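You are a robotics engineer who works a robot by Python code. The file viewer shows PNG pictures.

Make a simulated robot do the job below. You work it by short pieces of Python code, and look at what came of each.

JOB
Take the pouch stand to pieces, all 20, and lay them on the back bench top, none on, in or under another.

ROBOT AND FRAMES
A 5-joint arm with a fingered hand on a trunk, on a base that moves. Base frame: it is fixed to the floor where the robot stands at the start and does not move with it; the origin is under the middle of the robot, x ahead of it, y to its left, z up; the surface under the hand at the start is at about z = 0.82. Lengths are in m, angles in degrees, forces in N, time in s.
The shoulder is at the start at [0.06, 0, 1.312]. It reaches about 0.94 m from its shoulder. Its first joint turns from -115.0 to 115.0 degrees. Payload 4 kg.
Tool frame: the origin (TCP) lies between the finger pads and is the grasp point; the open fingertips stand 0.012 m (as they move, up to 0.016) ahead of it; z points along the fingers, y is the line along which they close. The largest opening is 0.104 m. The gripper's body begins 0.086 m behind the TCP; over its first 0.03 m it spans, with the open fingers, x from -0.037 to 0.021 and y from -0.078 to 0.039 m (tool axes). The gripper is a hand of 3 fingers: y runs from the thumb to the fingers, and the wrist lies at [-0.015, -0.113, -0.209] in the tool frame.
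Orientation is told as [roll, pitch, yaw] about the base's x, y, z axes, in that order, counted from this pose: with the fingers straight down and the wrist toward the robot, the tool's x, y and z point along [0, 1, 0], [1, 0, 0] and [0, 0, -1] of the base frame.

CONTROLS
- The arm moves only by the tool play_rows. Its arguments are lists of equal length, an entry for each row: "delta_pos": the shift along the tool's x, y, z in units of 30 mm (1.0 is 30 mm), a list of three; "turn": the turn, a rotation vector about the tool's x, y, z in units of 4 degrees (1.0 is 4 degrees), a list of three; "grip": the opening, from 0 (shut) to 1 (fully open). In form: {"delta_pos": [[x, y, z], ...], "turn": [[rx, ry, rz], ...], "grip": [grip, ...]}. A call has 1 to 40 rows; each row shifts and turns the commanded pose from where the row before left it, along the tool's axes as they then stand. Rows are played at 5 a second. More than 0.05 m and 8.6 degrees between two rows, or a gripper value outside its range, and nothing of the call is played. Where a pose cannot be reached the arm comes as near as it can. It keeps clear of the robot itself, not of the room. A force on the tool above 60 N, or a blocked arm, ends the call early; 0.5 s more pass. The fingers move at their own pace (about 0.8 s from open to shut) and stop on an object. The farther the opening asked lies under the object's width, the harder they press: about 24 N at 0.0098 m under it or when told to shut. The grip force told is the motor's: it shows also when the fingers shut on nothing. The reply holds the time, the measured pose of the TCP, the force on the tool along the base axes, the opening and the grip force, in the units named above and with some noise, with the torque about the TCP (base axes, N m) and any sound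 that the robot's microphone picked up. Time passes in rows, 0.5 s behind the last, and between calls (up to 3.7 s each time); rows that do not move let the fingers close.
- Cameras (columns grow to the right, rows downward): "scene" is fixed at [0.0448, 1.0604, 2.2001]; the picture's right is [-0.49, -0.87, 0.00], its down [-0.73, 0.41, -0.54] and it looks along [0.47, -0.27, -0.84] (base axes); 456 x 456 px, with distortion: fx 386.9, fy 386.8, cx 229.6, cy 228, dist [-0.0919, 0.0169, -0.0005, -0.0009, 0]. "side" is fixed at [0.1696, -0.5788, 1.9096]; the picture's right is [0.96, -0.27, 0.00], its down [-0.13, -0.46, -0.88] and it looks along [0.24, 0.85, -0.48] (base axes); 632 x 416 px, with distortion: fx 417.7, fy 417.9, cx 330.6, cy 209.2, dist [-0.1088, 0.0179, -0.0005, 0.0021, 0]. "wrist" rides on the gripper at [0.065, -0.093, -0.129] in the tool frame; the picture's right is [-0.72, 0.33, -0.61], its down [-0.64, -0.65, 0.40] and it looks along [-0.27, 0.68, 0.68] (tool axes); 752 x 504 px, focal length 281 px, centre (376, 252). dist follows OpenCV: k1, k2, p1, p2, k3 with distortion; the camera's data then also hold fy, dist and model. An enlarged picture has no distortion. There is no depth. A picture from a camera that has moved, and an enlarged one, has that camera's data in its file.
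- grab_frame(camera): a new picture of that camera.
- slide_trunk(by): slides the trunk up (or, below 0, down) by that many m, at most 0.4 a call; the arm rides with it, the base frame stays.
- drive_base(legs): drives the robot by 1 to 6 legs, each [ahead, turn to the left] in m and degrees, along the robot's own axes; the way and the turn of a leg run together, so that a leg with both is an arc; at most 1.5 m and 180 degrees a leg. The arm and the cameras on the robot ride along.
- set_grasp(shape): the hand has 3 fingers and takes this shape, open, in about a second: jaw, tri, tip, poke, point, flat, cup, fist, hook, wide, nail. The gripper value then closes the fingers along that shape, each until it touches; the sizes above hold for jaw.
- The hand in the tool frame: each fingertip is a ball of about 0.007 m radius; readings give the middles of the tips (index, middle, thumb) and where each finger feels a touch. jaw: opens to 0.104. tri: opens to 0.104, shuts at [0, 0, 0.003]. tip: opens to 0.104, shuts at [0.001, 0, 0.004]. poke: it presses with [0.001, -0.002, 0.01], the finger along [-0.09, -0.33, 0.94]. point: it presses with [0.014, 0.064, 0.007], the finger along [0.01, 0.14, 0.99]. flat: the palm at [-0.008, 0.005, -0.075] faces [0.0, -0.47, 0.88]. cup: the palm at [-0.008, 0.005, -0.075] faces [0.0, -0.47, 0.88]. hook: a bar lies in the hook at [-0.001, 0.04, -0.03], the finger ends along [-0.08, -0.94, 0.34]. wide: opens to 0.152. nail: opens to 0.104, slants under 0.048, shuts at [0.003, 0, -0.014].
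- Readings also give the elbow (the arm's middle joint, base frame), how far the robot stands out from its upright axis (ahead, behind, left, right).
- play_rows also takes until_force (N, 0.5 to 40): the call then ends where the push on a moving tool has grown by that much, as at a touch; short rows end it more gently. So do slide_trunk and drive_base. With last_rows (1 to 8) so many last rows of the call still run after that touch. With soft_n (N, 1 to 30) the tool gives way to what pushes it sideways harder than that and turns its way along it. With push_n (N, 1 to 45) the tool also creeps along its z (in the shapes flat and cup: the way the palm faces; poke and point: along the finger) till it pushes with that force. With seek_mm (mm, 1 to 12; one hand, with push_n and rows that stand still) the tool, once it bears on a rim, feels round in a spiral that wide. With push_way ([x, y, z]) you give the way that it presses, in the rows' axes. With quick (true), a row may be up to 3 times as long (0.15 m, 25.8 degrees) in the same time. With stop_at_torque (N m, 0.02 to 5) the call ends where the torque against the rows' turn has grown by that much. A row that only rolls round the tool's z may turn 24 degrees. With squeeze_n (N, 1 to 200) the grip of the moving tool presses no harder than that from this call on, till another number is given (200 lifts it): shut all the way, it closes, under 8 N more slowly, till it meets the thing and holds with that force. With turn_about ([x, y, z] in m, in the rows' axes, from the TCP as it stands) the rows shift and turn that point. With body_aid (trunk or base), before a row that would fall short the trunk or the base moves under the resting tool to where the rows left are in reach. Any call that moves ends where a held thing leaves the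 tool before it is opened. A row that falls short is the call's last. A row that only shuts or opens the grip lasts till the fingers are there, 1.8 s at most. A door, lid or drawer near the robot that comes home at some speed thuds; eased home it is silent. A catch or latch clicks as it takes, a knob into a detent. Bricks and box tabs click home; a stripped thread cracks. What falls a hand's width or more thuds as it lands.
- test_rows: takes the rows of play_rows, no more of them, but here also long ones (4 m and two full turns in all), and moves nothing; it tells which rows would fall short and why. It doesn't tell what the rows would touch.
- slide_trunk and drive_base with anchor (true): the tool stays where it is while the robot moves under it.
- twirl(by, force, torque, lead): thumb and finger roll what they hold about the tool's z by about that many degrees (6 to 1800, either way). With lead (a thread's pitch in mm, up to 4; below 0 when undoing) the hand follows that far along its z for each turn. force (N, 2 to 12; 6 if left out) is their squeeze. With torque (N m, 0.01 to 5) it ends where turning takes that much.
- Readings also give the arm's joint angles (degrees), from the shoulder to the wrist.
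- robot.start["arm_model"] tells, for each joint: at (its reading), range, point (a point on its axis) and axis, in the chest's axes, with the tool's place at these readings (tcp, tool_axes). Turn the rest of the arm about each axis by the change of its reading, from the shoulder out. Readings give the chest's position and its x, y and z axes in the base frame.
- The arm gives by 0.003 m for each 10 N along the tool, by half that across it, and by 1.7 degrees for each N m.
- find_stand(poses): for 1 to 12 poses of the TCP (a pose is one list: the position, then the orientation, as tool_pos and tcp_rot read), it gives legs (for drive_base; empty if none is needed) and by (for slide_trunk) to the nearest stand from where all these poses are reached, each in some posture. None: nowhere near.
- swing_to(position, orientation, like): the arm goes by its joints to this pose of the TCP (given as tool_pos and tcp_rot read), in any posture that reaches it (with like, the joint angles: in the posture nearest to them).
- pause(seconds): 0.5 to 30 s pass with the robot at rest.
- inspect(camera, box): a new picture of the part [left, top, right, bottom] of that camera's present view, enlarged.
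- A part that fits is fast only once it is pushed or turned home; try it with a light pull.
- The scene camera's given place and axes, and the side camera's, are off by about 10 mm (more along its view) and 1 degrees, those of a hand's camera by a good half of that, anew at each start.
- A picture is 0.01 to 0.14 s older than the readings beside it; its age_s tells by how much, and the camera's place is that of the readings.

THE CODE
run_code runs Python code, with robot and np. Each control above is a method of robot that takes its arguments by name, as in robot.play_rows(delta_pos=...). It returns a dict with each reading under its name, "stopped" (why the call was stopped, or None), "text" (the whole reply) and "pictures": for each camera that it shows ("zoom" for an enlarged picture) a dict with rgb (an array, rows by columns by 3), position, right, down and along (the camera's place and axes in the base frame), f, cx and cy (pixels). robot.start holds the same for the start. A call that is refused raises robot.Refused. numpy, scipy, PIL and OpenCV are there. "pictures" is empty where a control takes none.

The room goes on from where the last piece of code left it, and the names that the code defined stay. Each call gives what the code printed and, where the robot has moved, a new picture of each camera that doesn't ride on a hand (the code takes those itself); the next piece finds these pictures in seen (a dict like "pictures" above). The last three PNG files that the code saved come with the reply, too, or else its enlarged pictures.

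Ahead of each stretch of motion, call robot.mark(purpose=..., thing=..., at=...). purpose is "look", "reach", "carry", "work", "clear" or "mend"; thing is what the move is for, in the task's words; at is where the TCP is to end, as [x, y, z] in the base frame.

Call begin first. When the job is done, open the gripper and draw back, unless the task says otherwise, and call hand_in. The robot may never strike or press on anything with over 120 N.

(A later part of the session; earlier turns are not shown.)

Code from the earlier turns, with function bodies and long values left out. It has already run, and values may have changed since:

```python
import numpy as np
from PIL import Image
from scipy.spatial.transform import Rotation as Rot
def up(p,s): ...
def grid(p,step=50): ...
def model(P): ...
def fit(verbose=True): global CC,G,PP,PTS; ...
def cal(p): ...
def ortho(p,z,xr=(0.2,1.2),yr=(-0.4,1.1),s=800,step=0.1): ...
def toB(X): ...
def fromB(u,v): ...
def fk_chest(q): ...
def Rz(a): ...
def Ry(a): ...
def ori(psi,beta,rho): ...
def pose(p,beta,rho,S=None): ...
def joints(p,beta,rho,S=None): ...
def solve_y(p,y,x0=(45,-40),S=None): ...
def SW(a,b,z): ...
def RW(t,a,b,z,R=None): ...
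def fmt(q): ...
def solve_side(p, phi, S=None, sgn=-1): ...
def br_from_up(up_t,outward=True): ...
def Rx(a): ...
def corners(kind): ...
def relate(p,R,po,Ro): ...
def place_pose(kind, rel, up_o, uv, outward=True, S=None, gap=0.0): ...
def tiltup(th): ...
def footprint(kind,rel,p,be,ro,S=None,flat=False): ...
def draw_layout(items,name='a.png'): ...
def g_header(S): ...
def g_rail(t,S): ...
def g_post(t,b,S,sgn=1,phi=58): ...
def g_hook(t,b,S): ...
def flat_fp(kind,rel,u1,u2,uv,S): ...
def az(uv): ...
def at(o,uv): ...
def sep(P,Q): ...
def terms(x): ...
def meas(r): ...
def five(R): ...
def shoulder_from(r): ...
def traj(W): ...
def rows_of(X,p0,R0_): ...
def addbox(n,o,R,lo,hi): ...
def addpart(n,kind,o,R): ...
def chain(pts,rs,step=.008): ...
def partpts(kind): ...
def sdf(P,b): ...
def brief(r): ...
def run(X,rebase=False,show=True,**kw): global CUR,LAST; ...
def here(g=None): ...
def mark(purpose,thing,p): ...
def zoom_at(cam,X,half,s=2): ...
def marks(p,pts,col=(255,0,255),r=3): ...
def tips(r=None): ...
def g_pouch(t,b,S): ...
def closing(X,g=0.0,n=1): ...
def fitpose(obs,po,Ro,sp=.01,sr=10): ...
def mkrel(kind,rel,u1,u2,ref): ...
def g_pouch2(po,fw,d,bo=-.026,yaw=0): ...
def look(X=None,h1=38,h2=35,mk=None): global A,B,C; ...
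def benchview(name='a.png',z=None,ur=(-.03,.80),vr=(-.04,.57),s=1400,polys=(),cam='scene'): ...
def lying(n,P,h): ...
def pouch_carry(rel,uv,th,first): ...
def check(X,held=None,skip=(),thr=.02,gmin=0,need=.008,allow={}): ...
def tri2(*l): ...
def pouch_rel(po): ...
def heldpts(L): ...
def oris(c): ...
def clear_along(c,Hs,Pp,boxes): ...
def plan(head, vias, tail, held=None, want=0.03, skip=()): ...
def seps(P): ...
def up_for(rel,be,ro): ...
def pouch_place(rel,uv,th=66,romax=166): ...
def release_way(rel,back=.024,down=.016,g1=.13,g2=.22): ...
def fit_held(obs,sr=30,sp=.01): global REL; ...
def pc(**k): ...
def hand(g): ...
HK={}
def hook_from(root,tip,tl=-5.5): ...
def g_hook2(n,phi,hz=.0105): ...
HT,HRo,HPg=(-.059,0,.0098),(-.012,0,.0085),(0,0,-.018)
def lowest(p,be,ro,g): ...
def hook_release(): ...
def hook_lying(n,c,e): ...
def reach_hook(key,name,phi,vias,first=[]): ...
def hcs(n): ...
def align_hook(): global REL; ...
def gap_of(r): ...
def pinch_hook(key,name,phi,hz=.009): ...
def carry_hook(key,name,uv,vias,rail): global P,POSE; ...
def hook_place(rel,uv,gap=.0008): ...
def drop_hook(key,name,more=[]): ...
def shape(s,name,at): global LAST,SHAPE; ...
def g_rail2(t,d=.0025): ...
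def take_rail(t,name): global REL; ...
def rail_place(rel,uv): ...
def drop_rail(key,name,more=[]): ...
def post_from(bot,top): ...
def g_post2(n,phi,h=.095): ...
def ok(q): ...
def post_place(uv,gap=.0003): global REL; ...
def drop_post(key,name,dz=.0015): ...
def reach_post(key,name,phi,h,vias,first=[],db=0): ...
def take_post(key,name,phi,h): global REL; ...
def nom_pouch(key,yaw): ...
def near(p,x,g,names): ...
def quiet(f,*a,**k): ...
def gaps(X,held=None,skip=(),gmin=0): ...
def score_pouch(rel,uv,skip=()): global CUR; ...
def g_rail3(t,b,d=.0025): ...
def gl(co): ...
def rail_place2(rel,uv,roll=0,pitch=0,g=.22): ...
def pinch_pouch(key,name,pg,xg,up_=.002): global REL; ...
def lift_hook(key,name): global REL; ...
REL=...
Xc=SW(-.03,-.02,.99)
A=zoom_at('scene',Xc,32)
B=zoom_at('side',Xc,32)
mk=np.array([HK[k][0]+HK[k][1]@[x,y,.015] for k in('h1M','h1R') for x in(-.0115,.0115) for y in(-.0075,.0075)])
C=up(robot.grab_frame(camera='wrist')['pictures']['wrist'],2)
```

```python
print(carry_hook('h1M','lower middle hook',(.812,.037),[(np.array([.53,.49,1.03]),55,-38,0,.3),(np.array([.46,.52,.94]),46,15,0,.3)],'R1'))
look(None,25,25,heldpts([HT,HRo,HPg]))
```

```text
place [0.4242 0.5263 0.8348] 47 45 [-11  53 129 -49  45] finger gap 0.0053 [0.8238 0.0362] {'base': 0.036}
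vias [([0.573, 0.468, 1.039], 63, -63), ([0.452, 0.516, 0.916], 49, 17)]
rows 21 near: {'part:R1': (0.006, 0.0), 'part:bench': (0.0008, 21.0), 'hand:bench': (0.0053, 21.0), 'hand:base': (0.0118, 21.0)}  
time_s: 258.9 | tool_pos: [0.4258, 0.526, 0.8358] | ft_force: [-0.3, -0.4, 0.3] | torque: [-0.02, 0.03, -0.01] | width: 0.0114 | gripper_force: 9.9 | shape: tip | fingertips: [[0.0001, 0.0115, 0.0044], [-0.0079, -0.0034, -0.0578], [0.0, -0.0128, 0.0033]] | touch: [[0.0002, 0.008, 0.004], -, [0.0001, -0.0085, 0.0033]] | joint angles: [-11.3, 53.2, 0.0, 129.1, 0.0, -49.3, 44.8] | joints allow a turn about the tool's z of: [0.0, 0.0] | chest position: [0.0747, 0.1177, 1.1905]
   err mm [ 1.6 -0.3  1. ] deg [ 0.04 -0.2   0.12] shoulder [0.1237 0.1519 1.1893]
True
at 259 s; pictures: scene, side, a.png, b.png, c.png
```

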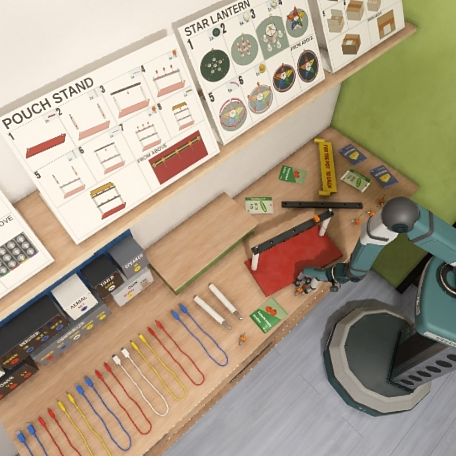

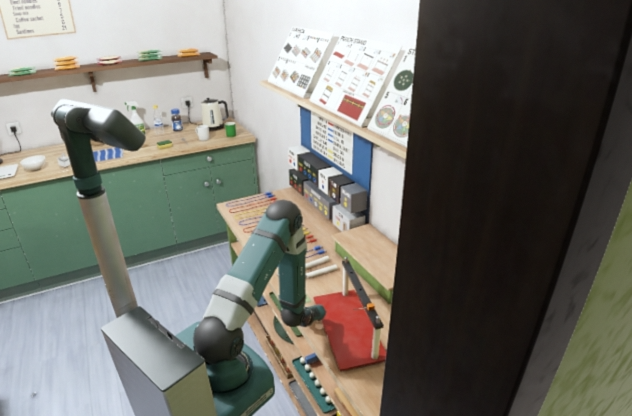

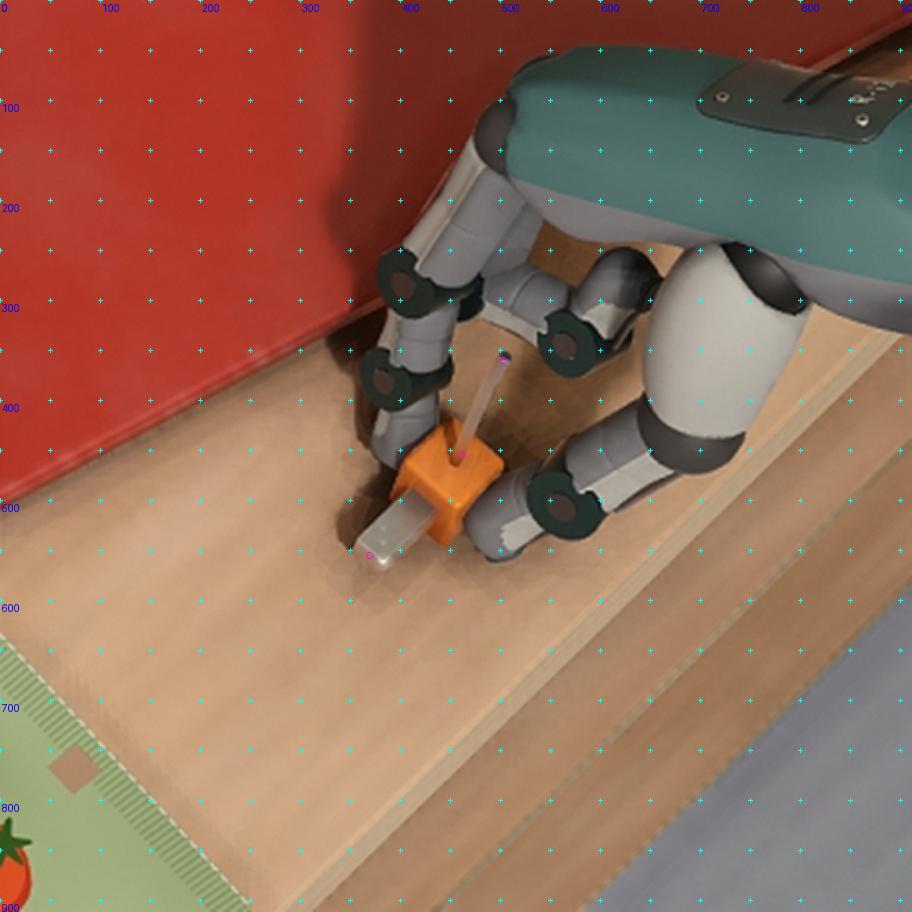

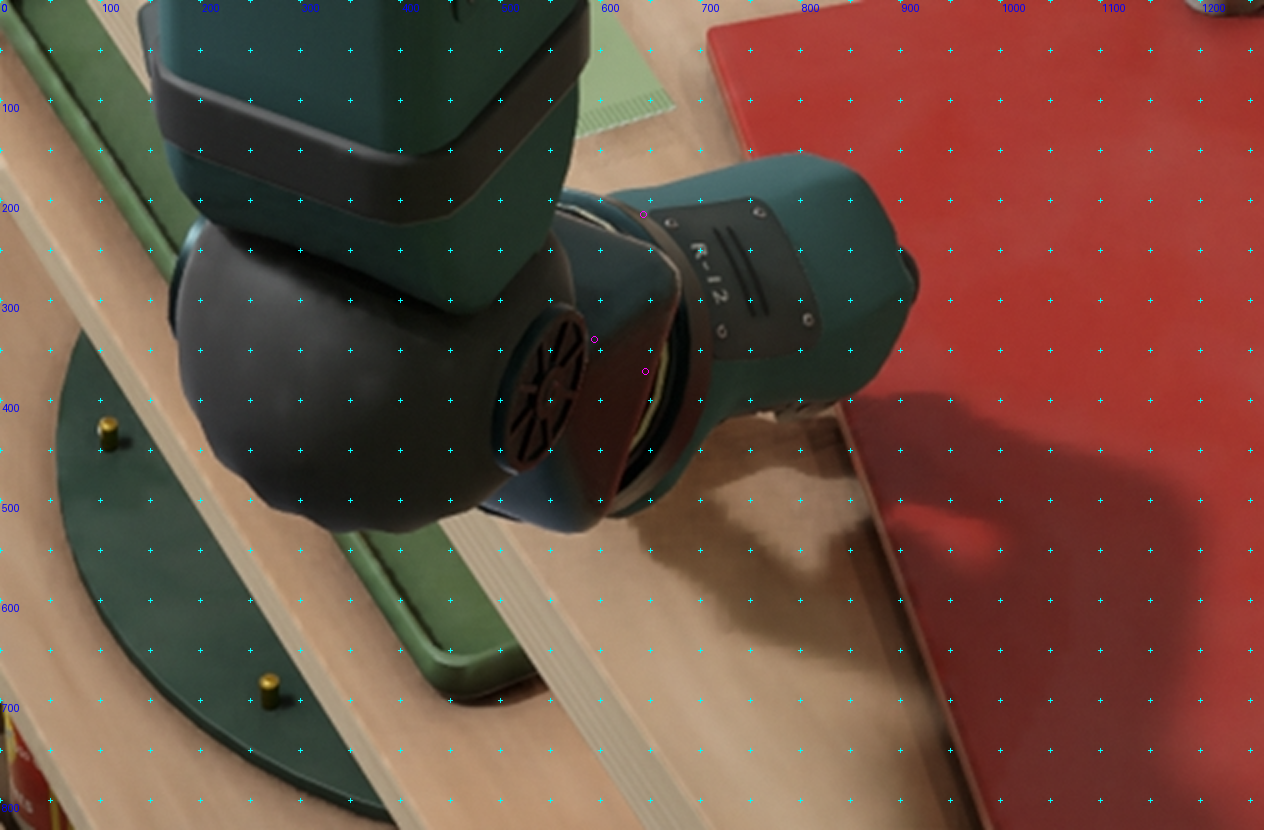

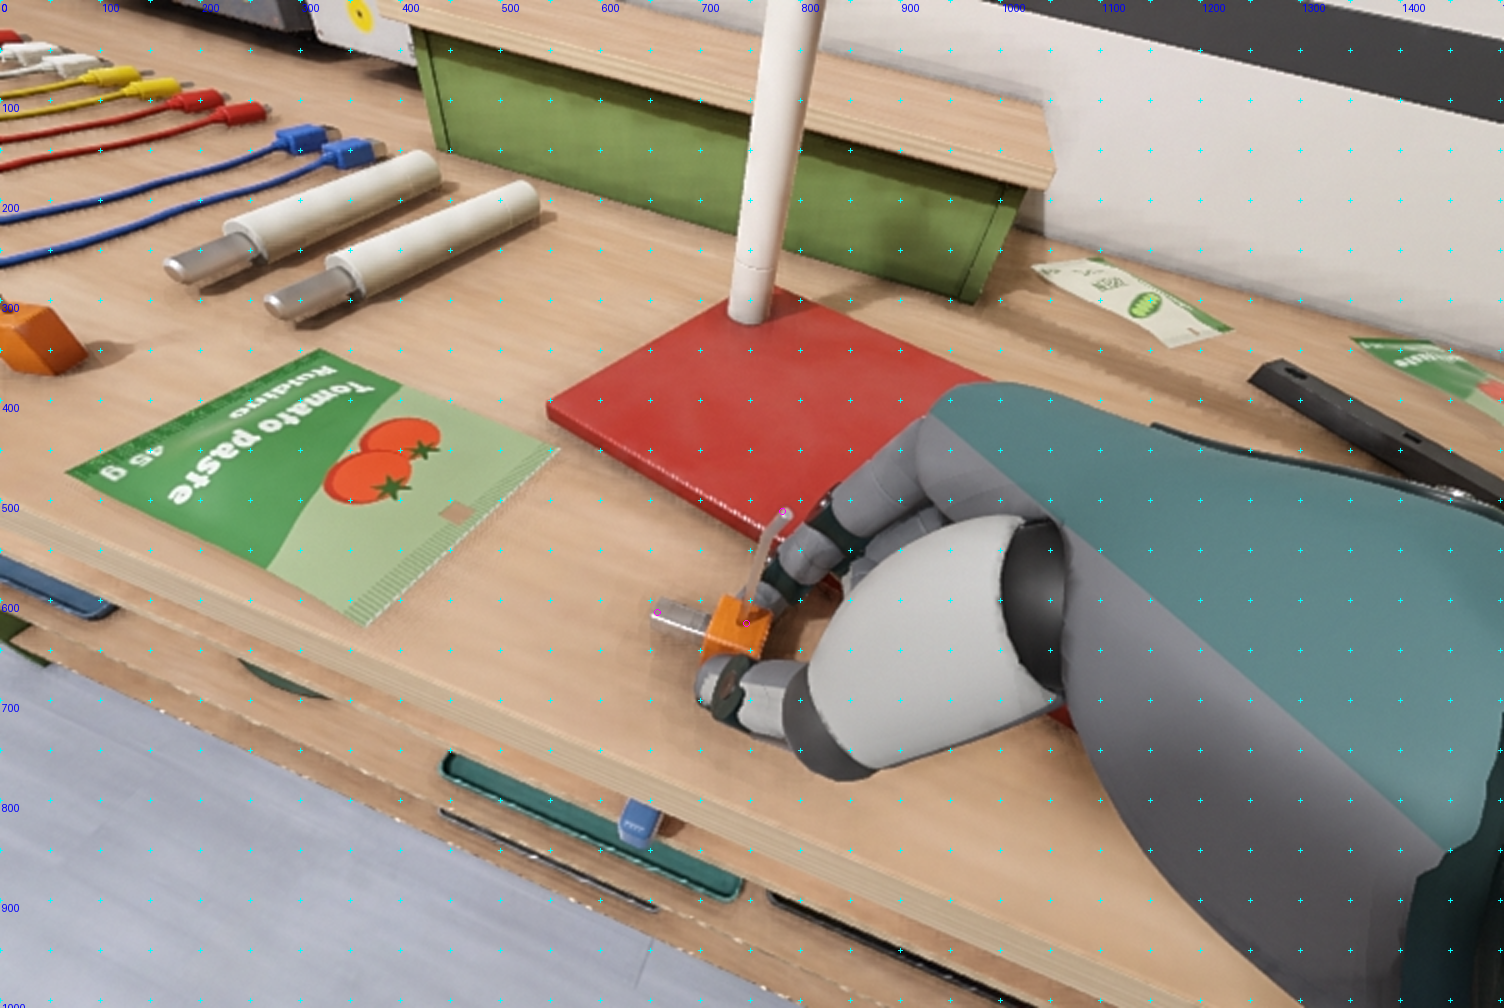

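```python
if drop_hook('h1M','lower middle hook'):
    print(reach_hook('h1R','lower right hook',62,[(np.array([.47,.49,.98]),46,10,.33,.3),(np.array([.54,.42,1.04]),58,-42,.34,.3)]))
    look(HK['h1R'][0],30,28,np.array([HK['h1R'][0]+HK['h1R'][1]@[x,y,.015] for x in(-.0115,.0115) for y in(-.0075,.0075)]))
```

```text
rows 6 near: {'hand:base': (0.0118, 0.0), 'hand:bench': (0.0053, 0.0), 'hand:h1M': (-0.0013, 0.0)}  
time_s: 261.2 | tool_pos: [0.4253, 0.5218, 0.9208] | ft_force: [0.1, -1.0, 0.1] | torque: [0.01, -0.01, 0.0] | width: 0.0311 | gripper_force: 0.0 | shape: tip | fingertips: [[0.0003, 0.0242, 0.0035], [-0.0092, -0.0037, -0.0474], [-0.0001, -0.0238, 0.0029]] | joint angles: [-11.0, 34.3, 0.0, 132.8, 0.0, -27.2, 40.0] | joints allow a turn about the tool's z of: [0.0, 0.0] | chest position: [0.0747, 0.1175, 1.1904]
   err mm [ 0.2 -0.6  1. ] deg [ 0.25 -0.29 -0.17] shoulder [0.1227 0.1527 1.19  ]
vias [([0.49, 0.46, 0.988], 50, -9), ([0.549, 0.398, 1.039], 60, -51)]
rows 17 near: {'hand:h1R': (0.0161, 17.0), 'hand:R1': (0.0245, 17.0)}  
time_s: 265.1 | tool_pos: [0.5754, 0.3698, 1.0198] | ft_force: [-0.4, 0.3, -0.1] | torque: [0.01, 0.04, -0.03] | width: 0.0323 | gripper_force: 0.0 | shape: tip | fingertips: [[0.0003, 0.0242, 0.0035], [-0.0092, -0.0037, -0.0474], [0.0003, -0.0248, 0.0018]] | joint angles: [6.6, 27.8, 0.0, 141.9, 0.0, -57.9, -72.3] | joints allow a turn about the tool's z of: [0.0, 0.0] | chest position: [0.0746, 0.1175, 1.1905]
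   err mm [-0.2 -0.6  1.4] deg [ 0.08 -0.12 -0.1 ] shoulder [0.123 0.153 1.19 ]
True
at 265 s; pictures: scene, side, a.png, b.png, c.png
```

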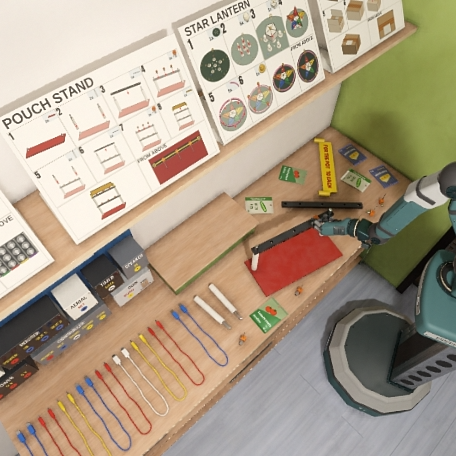

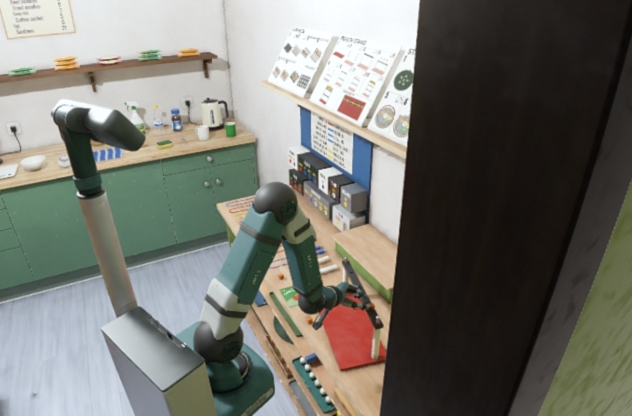

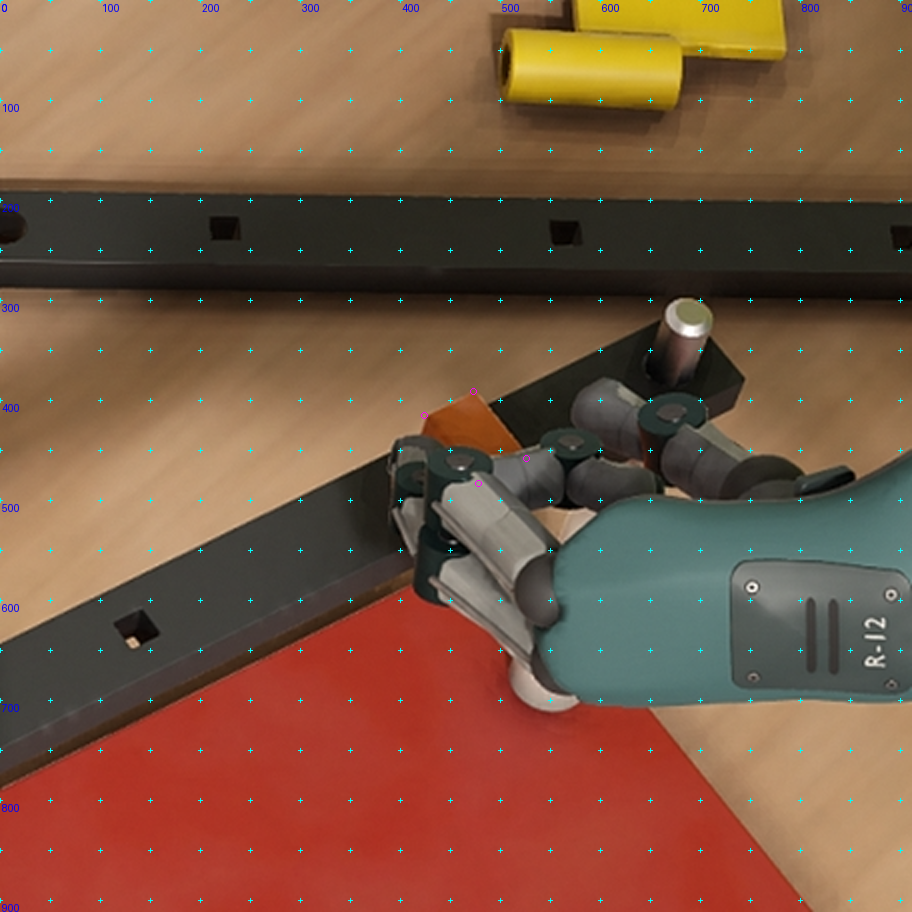

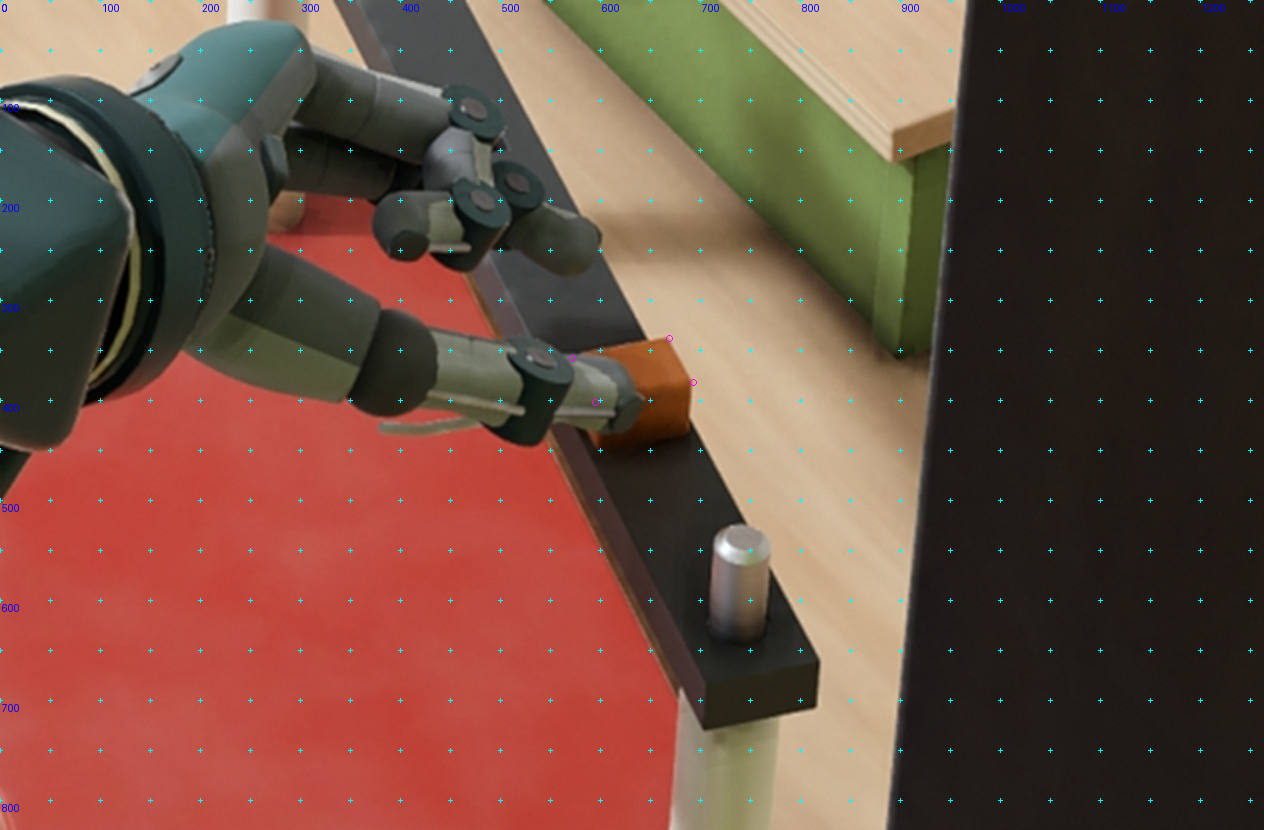

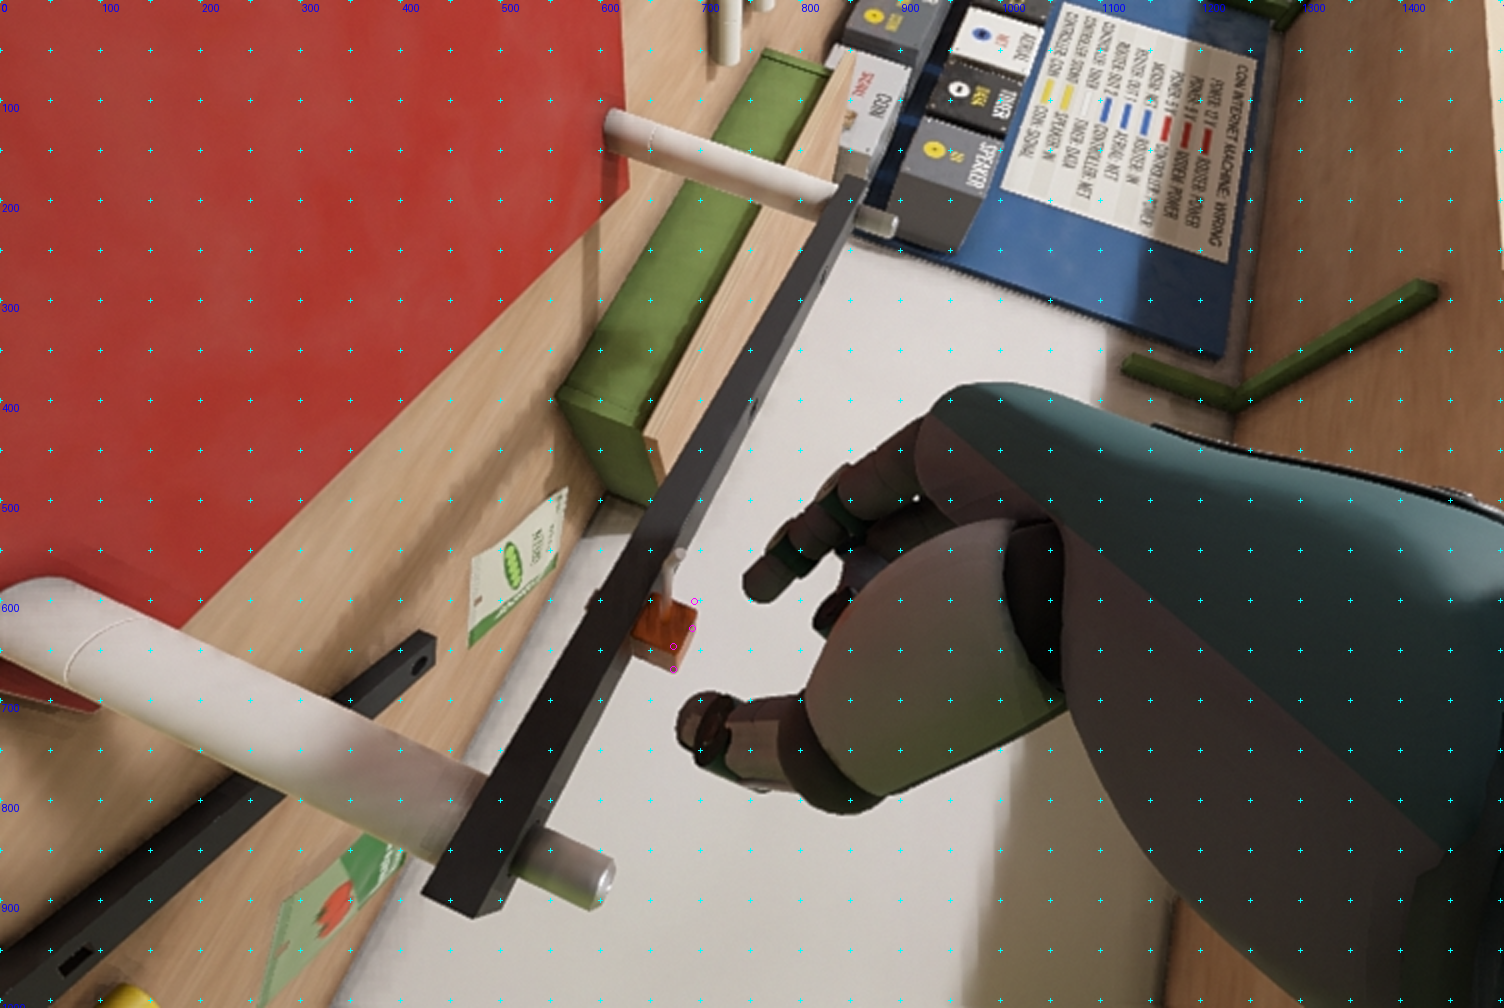

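```python
print(pinch_hook('h1R','lower right hook',62))
look(None,30,28,heldpts([HT,HRo,HPg]))
for uv in[(.51,.425),(.505,.415),(.51,.44),(.52,.46),(.14,.04)]:
    tl,Ph,_=quiet(hook_place,REL,uv)
    if not all(ok(joints(*w[:3])[0]) for w in tl): print('  ',uv,'reach');continue
    g=gaps(np.array([[*w[0],w[1],w[2],.3] for w in tl]),('hook',REL),skip=('bench',))
    print('  ',uv,fmt(joints(*tl[1][:3])[0]),{k:v for k,v in g.items() if v<.035},{k:v for k,v in seps(Ph).items() if v<.05})
```

```text
rows 4 near: {'hand:h1R': (0.0071, 4.0), 'hand:R1': (0.0017, 4.0)}  
time_s: 267.7 | tool_pos: [0.5872, 0.366, 0.9965] | ft_force: [0.2, 0.0, -0.4] | torque: [0.05, 0.01, -0.04] | width: 0.0115 | gripper_force: 9.8 | shape: tip | fingertips: [[0.0012, 0.0104, 0.004], [-0.009, -0.0029, -0.0519], [-0.0003, -0.0146, 0.0035]] | touch: [[0.0007, 0.0065, 0.0059], -, [0.0012, -0.0101, 0.0025]] | joint angles: [7.4, 33.0, 0.0, 139.1, 0.0, -60.3, -72.4] | joints allow a turn about the tool's z of: [0.0, 0.0] | chest position: [0.0747, 0.1175, 1.1904]
   err mm [-0.5 -1.7  0.7] deg [-0.06 -0.29  0.02] shoulder [0.1226 0.1507 1.1891]
time_s: 269.1 | tool_pos: [0.5861, 0.3677, 1.0201] | ft_force: [0.7, -0.7, 0.6] | torque: [0.0, 0.01, -0.01] | width: 0.0115 | gripper_force: 9.6 | shape: tip | fingertips: [[0.0012, 0.0104, 0.004], [-0.0097, -0.0017, -0.0591], [-0.0003, -0.0146, 0.0035]] | touch: [[0.0003, 0.0061, 0.0054], -, [0.0015, -0.0096, 0.0024]] | joint angles: [7.4, 28.0, 0.0, 140.2, 0.0, -56.4, -72.4] | joints allow a turn about the tool's z of: [0.0, 0.0] | chest position: [0.0747, 0.1175, 1.1905]
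   err mm [-0.9 -0.   0.3] deg [-0.06 -0.29  0.09] shoulder [0.122  0.1526 1.1882]
True
   (0.51, 0.425) [25 75 61 -2 43] {'hand:p2L': 0.022, 'part:p1M': 0.031} {'p1M': 0.023}
   (0.505, 0.415) [26 73 65 -4 43] {'hand:p2L': 0.022, 'hand:R2': 0.032, 'part:p1M': 0.034} {'p1M': 0.027}
   (0.51, 0.44) [25 78 55  1 43] {'hand:p2L': 0.016, 'hand:p1M': 0.034} {'p2L': 0.045, 'p1M': 0.034}
   (0.52, 0.46) [25 82 46  6 43] {'hand:p2L': 0.016, 'hand:p1M': 0.026} {'p2L': 0.044, 'p1M': 0.042}
   (0.14, 0.04) [ 71  54 119 -38  43] {'part:p1R': 0.029} {'p1R': 0.028}
at 269 s; pictures: scene, side, a.png, b.png, c.png
```

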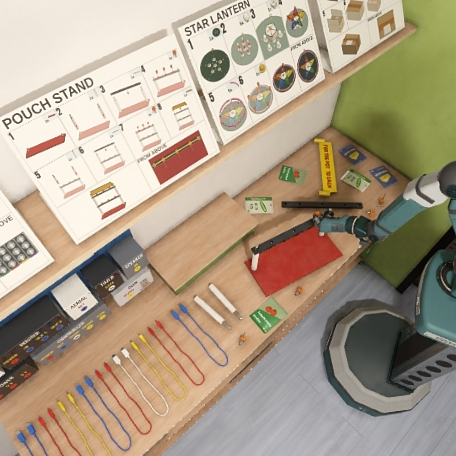

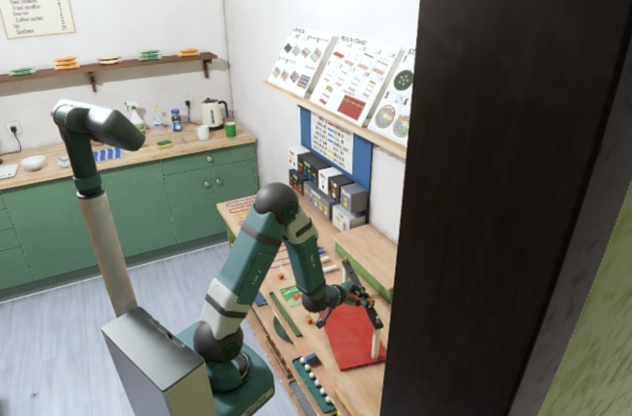

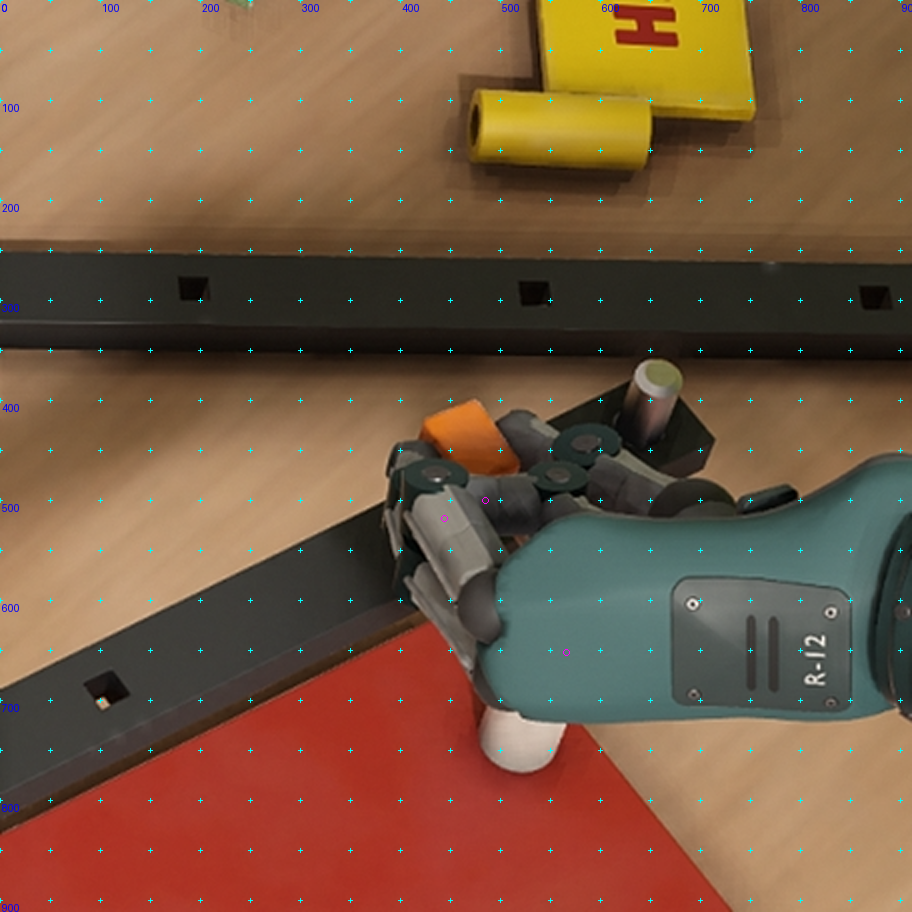

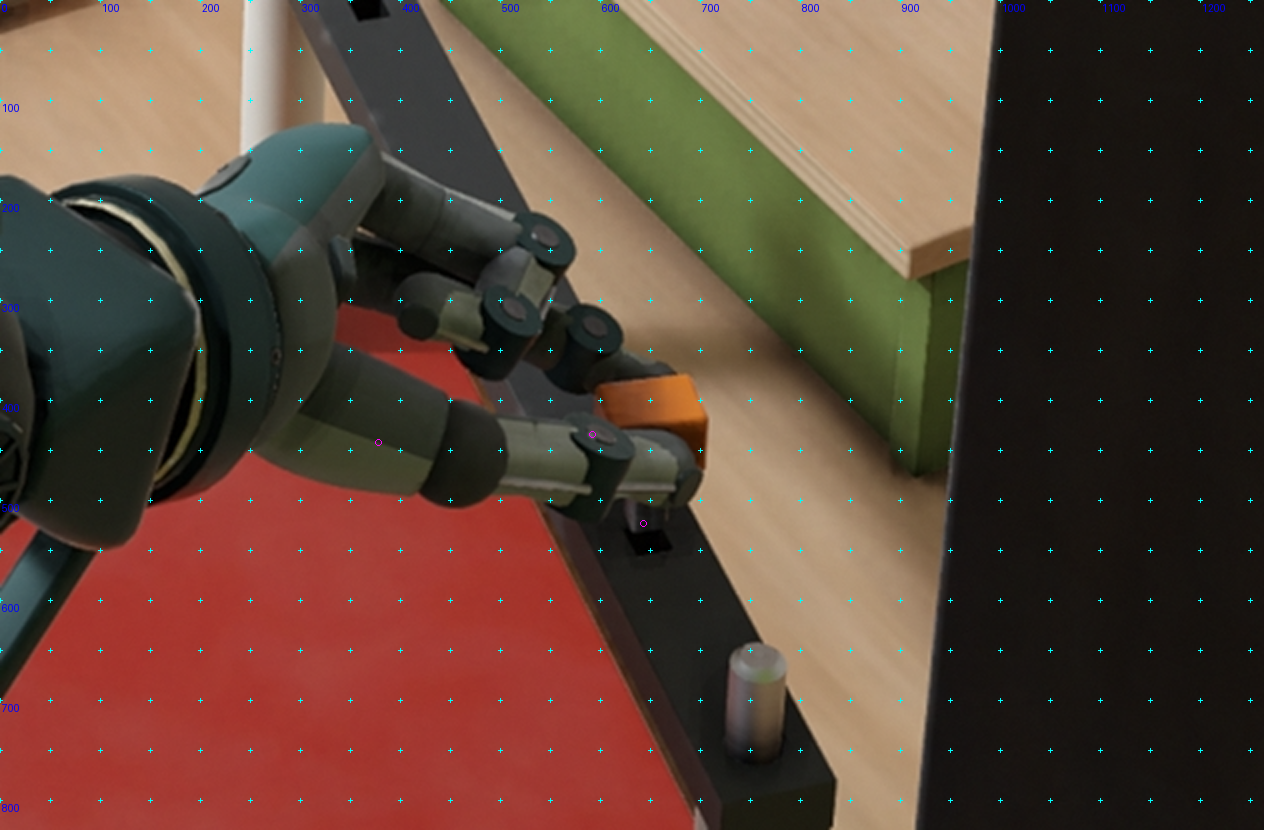

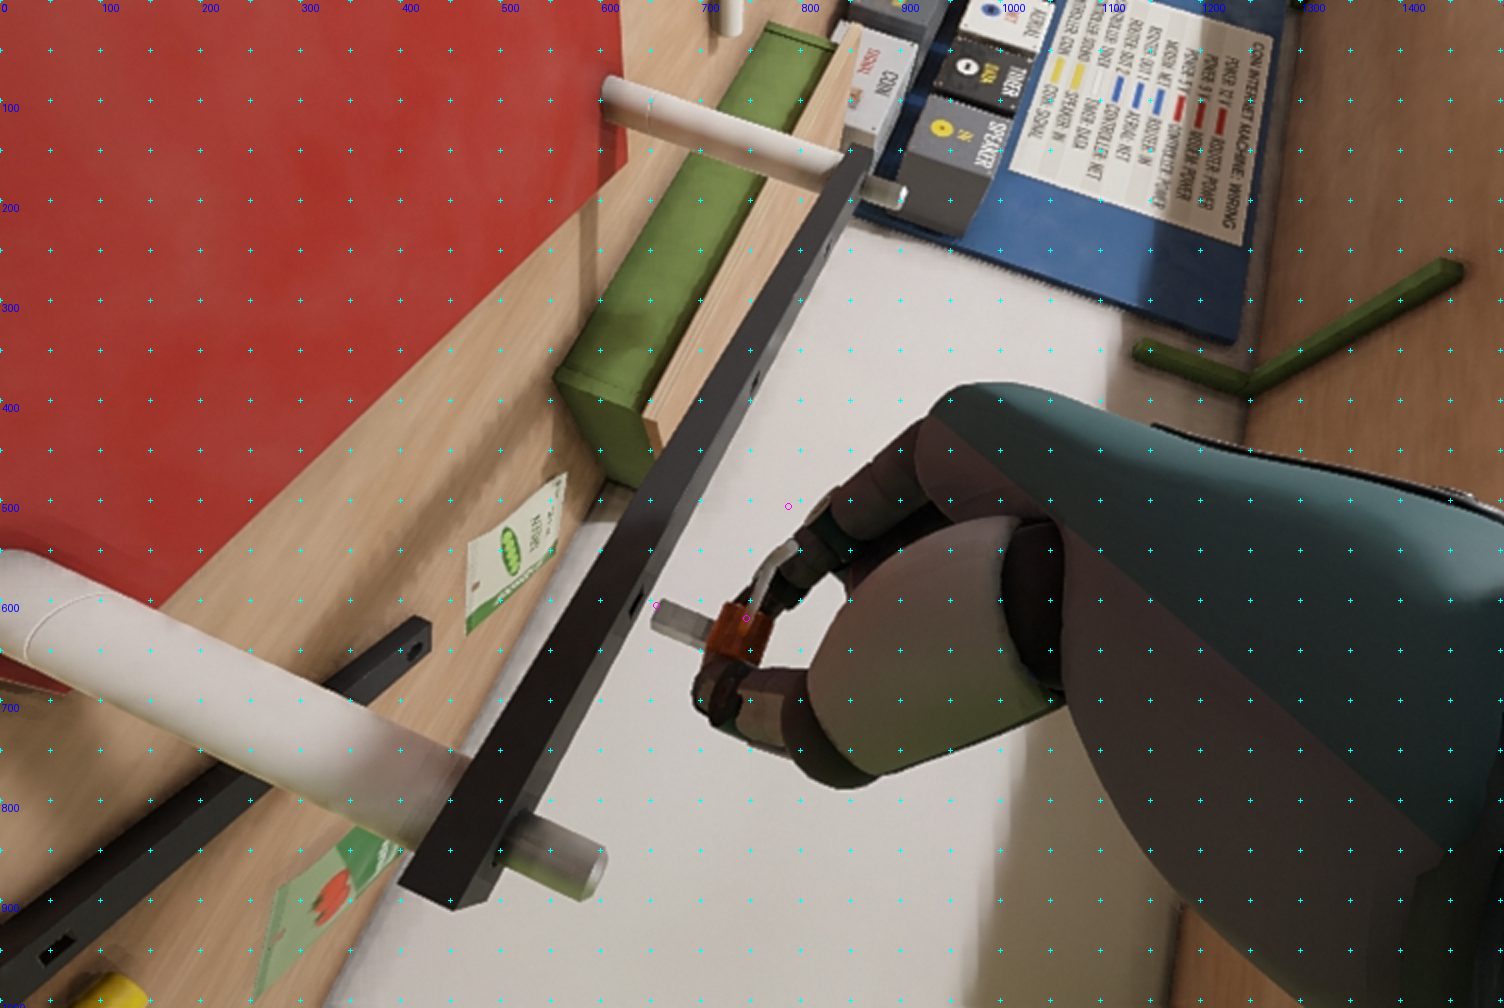

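```python
fit_held([((-.059,0,.0122),C,(792,547)),(HRo,C,(747,622)),(HPg,C,(656,613)),((.0112,-.0072,.015),A,(475,400)),((.0112,.0072,.015),A,(422,426)),((.0112,.0072,.015),B,(688,375)),((.0112,-.0072,.015),B,(707,418))],sr=15,sp=.003)
for uv in[(.51,.43),(.505,.42),(.51,.44),(.52,.46),(.14,.04)]:
    tl,Ph,_=quiet(hook_place,REL,uv)
    if not all(ok(joints(*w[:3])[0]) for w in tl): print('  ',uv,'reach');continue
    g=gaps(np.array([[*w[0],w[1],w[2],.3] for w in tl]),('hook',REL))
    print('  ',uv,tl[1][1:3],fmt(joints(*tl[1][:3])[0]),{k:v for k,v in g.items() if v<.035},{k:v for k,v in seps(Ph).items() if v<.05})
```

```text
shift mm [-0.3 -0.9  0.8] turn [-3.7  1.   9. ] res mm [ 0.  -0.4 -0.1  1.2  0.  -0.3 -0.8  0.2  0.2 -0.5 -0.5  0.5 -0.  -0.3]
[ 0.0072 -0.002   0.0074] [[-0.47, 0.13, -0.87], [0.16, 0.99, 0.06], [0.87, -0.11, -0.48]]
   (0.51, 0.43) (np.float64(37.98042499410418), np.float64(49.95110993425141)) [25 78 52 12 50] {'hand:p2L': 0.016, 'hand:bench': 0.001, 'part:bench': 0.001, 'hand:p1M': 0.034, 'part:p1M': 0.033} {'p1M': 0.027}
   (0.505, 0.42) (np.float64(37.98042499410418), np.float64(49.95110993425141)) [26 76 57 10 50] {'hand:p2L': 0.016, 'hand:bench': 0.001, 'part:bench': 0.001} {'p1M': 0.024}
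   (0.51, 0.44) (np.float64(37.98042499410418), np.float64(49.95110993425141)) [25 80 47 15 50] {'hand:p2L': 0.012, 'hand:bench': 0.001, 'part:bench': 0.001, 'hand:p1M': 0.032} {'p2L': 0.046, 'p1M': 0.034}
   (0.52, 0.46) (np.float64(37.98042499410418), np.float64(49.95110993425141)) [25 86 34 21 50] {'hand:p2L': 0.011, 'hand:bench': 0.001, 'part:bench': 0.001, 'hand:p1M': 0.025} {'p2L': 0.044, 'p1M': 0.042}
   (0.14, 0.04) (np.float64(37.98042499410418), np.float64(49.95110993425141)) [ 71  53 116 -26  50] {'hand:bench': 0.001, 'part:bench': 0.001, 'part:p1R': 0.03} {'p1R': 0.028}
at 269 s; pictures: none, as the robot has not moved
```

```python
RELfit=REL
c=REL[0]+REL[1]@[0,0,.009];Q=Rot.from_rotvec(Rot.align_vectors([[0,1,0]],[REL[1][:,1]])[0].as_rotvec()*.35).as_matrix();R1_=Q@REL[1];REL=(c-R1_@[0,0,.009],R1_)
print(carry_hook('h1R','lower right hook',(.512,.432),[(np.array([.66,.35,1.06]),56,-35,0,.3),(np.array([.78,.32,.96]),45,15,0,.3)],'R1'))
look(None,25,25,heldpts([HT,HRo,HPg]))
```

```text
place [0.878  0.326  0.8346] 41 47 [25 77 54  8 47] finger gap 0.0036 [0.5218 0.4372] {'p2L': 0.051, 'p1M': 0.026}
vias [([0.603, 0.362, 1.043], 63, -61), ([0.823, 0.335, 0.918], 44, 19)]
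rows 24 near: {'part:R1': (0.0064, 0.0), 'part:bench': (0.0008, 24.0), 'hand:bench': (0.0036, 24.0), 'hand:p2L': (0.0175, 24.0)}  
time_s: 274.3 | tool_pos: [0.8783, 0.3264, 0.8352] | ft_force: [-0.5, -1.0, -0.1] | torque: [0.01, 0.0, -0.01] | width: 0.0115 | gripper_force: 10.0 | shape: tip | fingertips: [[0.0012, 0.0104, 0.004], [-0.0097, -0.0017, -0.0591], [-0.0003, -0.0146, 0.0035]] | touch: [[0.0003, 0.0062, 0.0045], -, [0.0014, -0.0102, 0.0025]] | joint angles: [25.3, 77.0, 0.0, 54.5, 0.0, 7.4, 47.1] | joints allow a turn about the tool's z of: [0.0, 0.0] | chest position: [0.0748, 0.1174, 1.1905]
   err mm [0.3 0.4 0.6] deg [-0.01 -0.35  0.03] shoulder [0.1225 0.1531 1.1881]
True
at 274 s; pictures: scene, side, a.png, b.png, c.png
```

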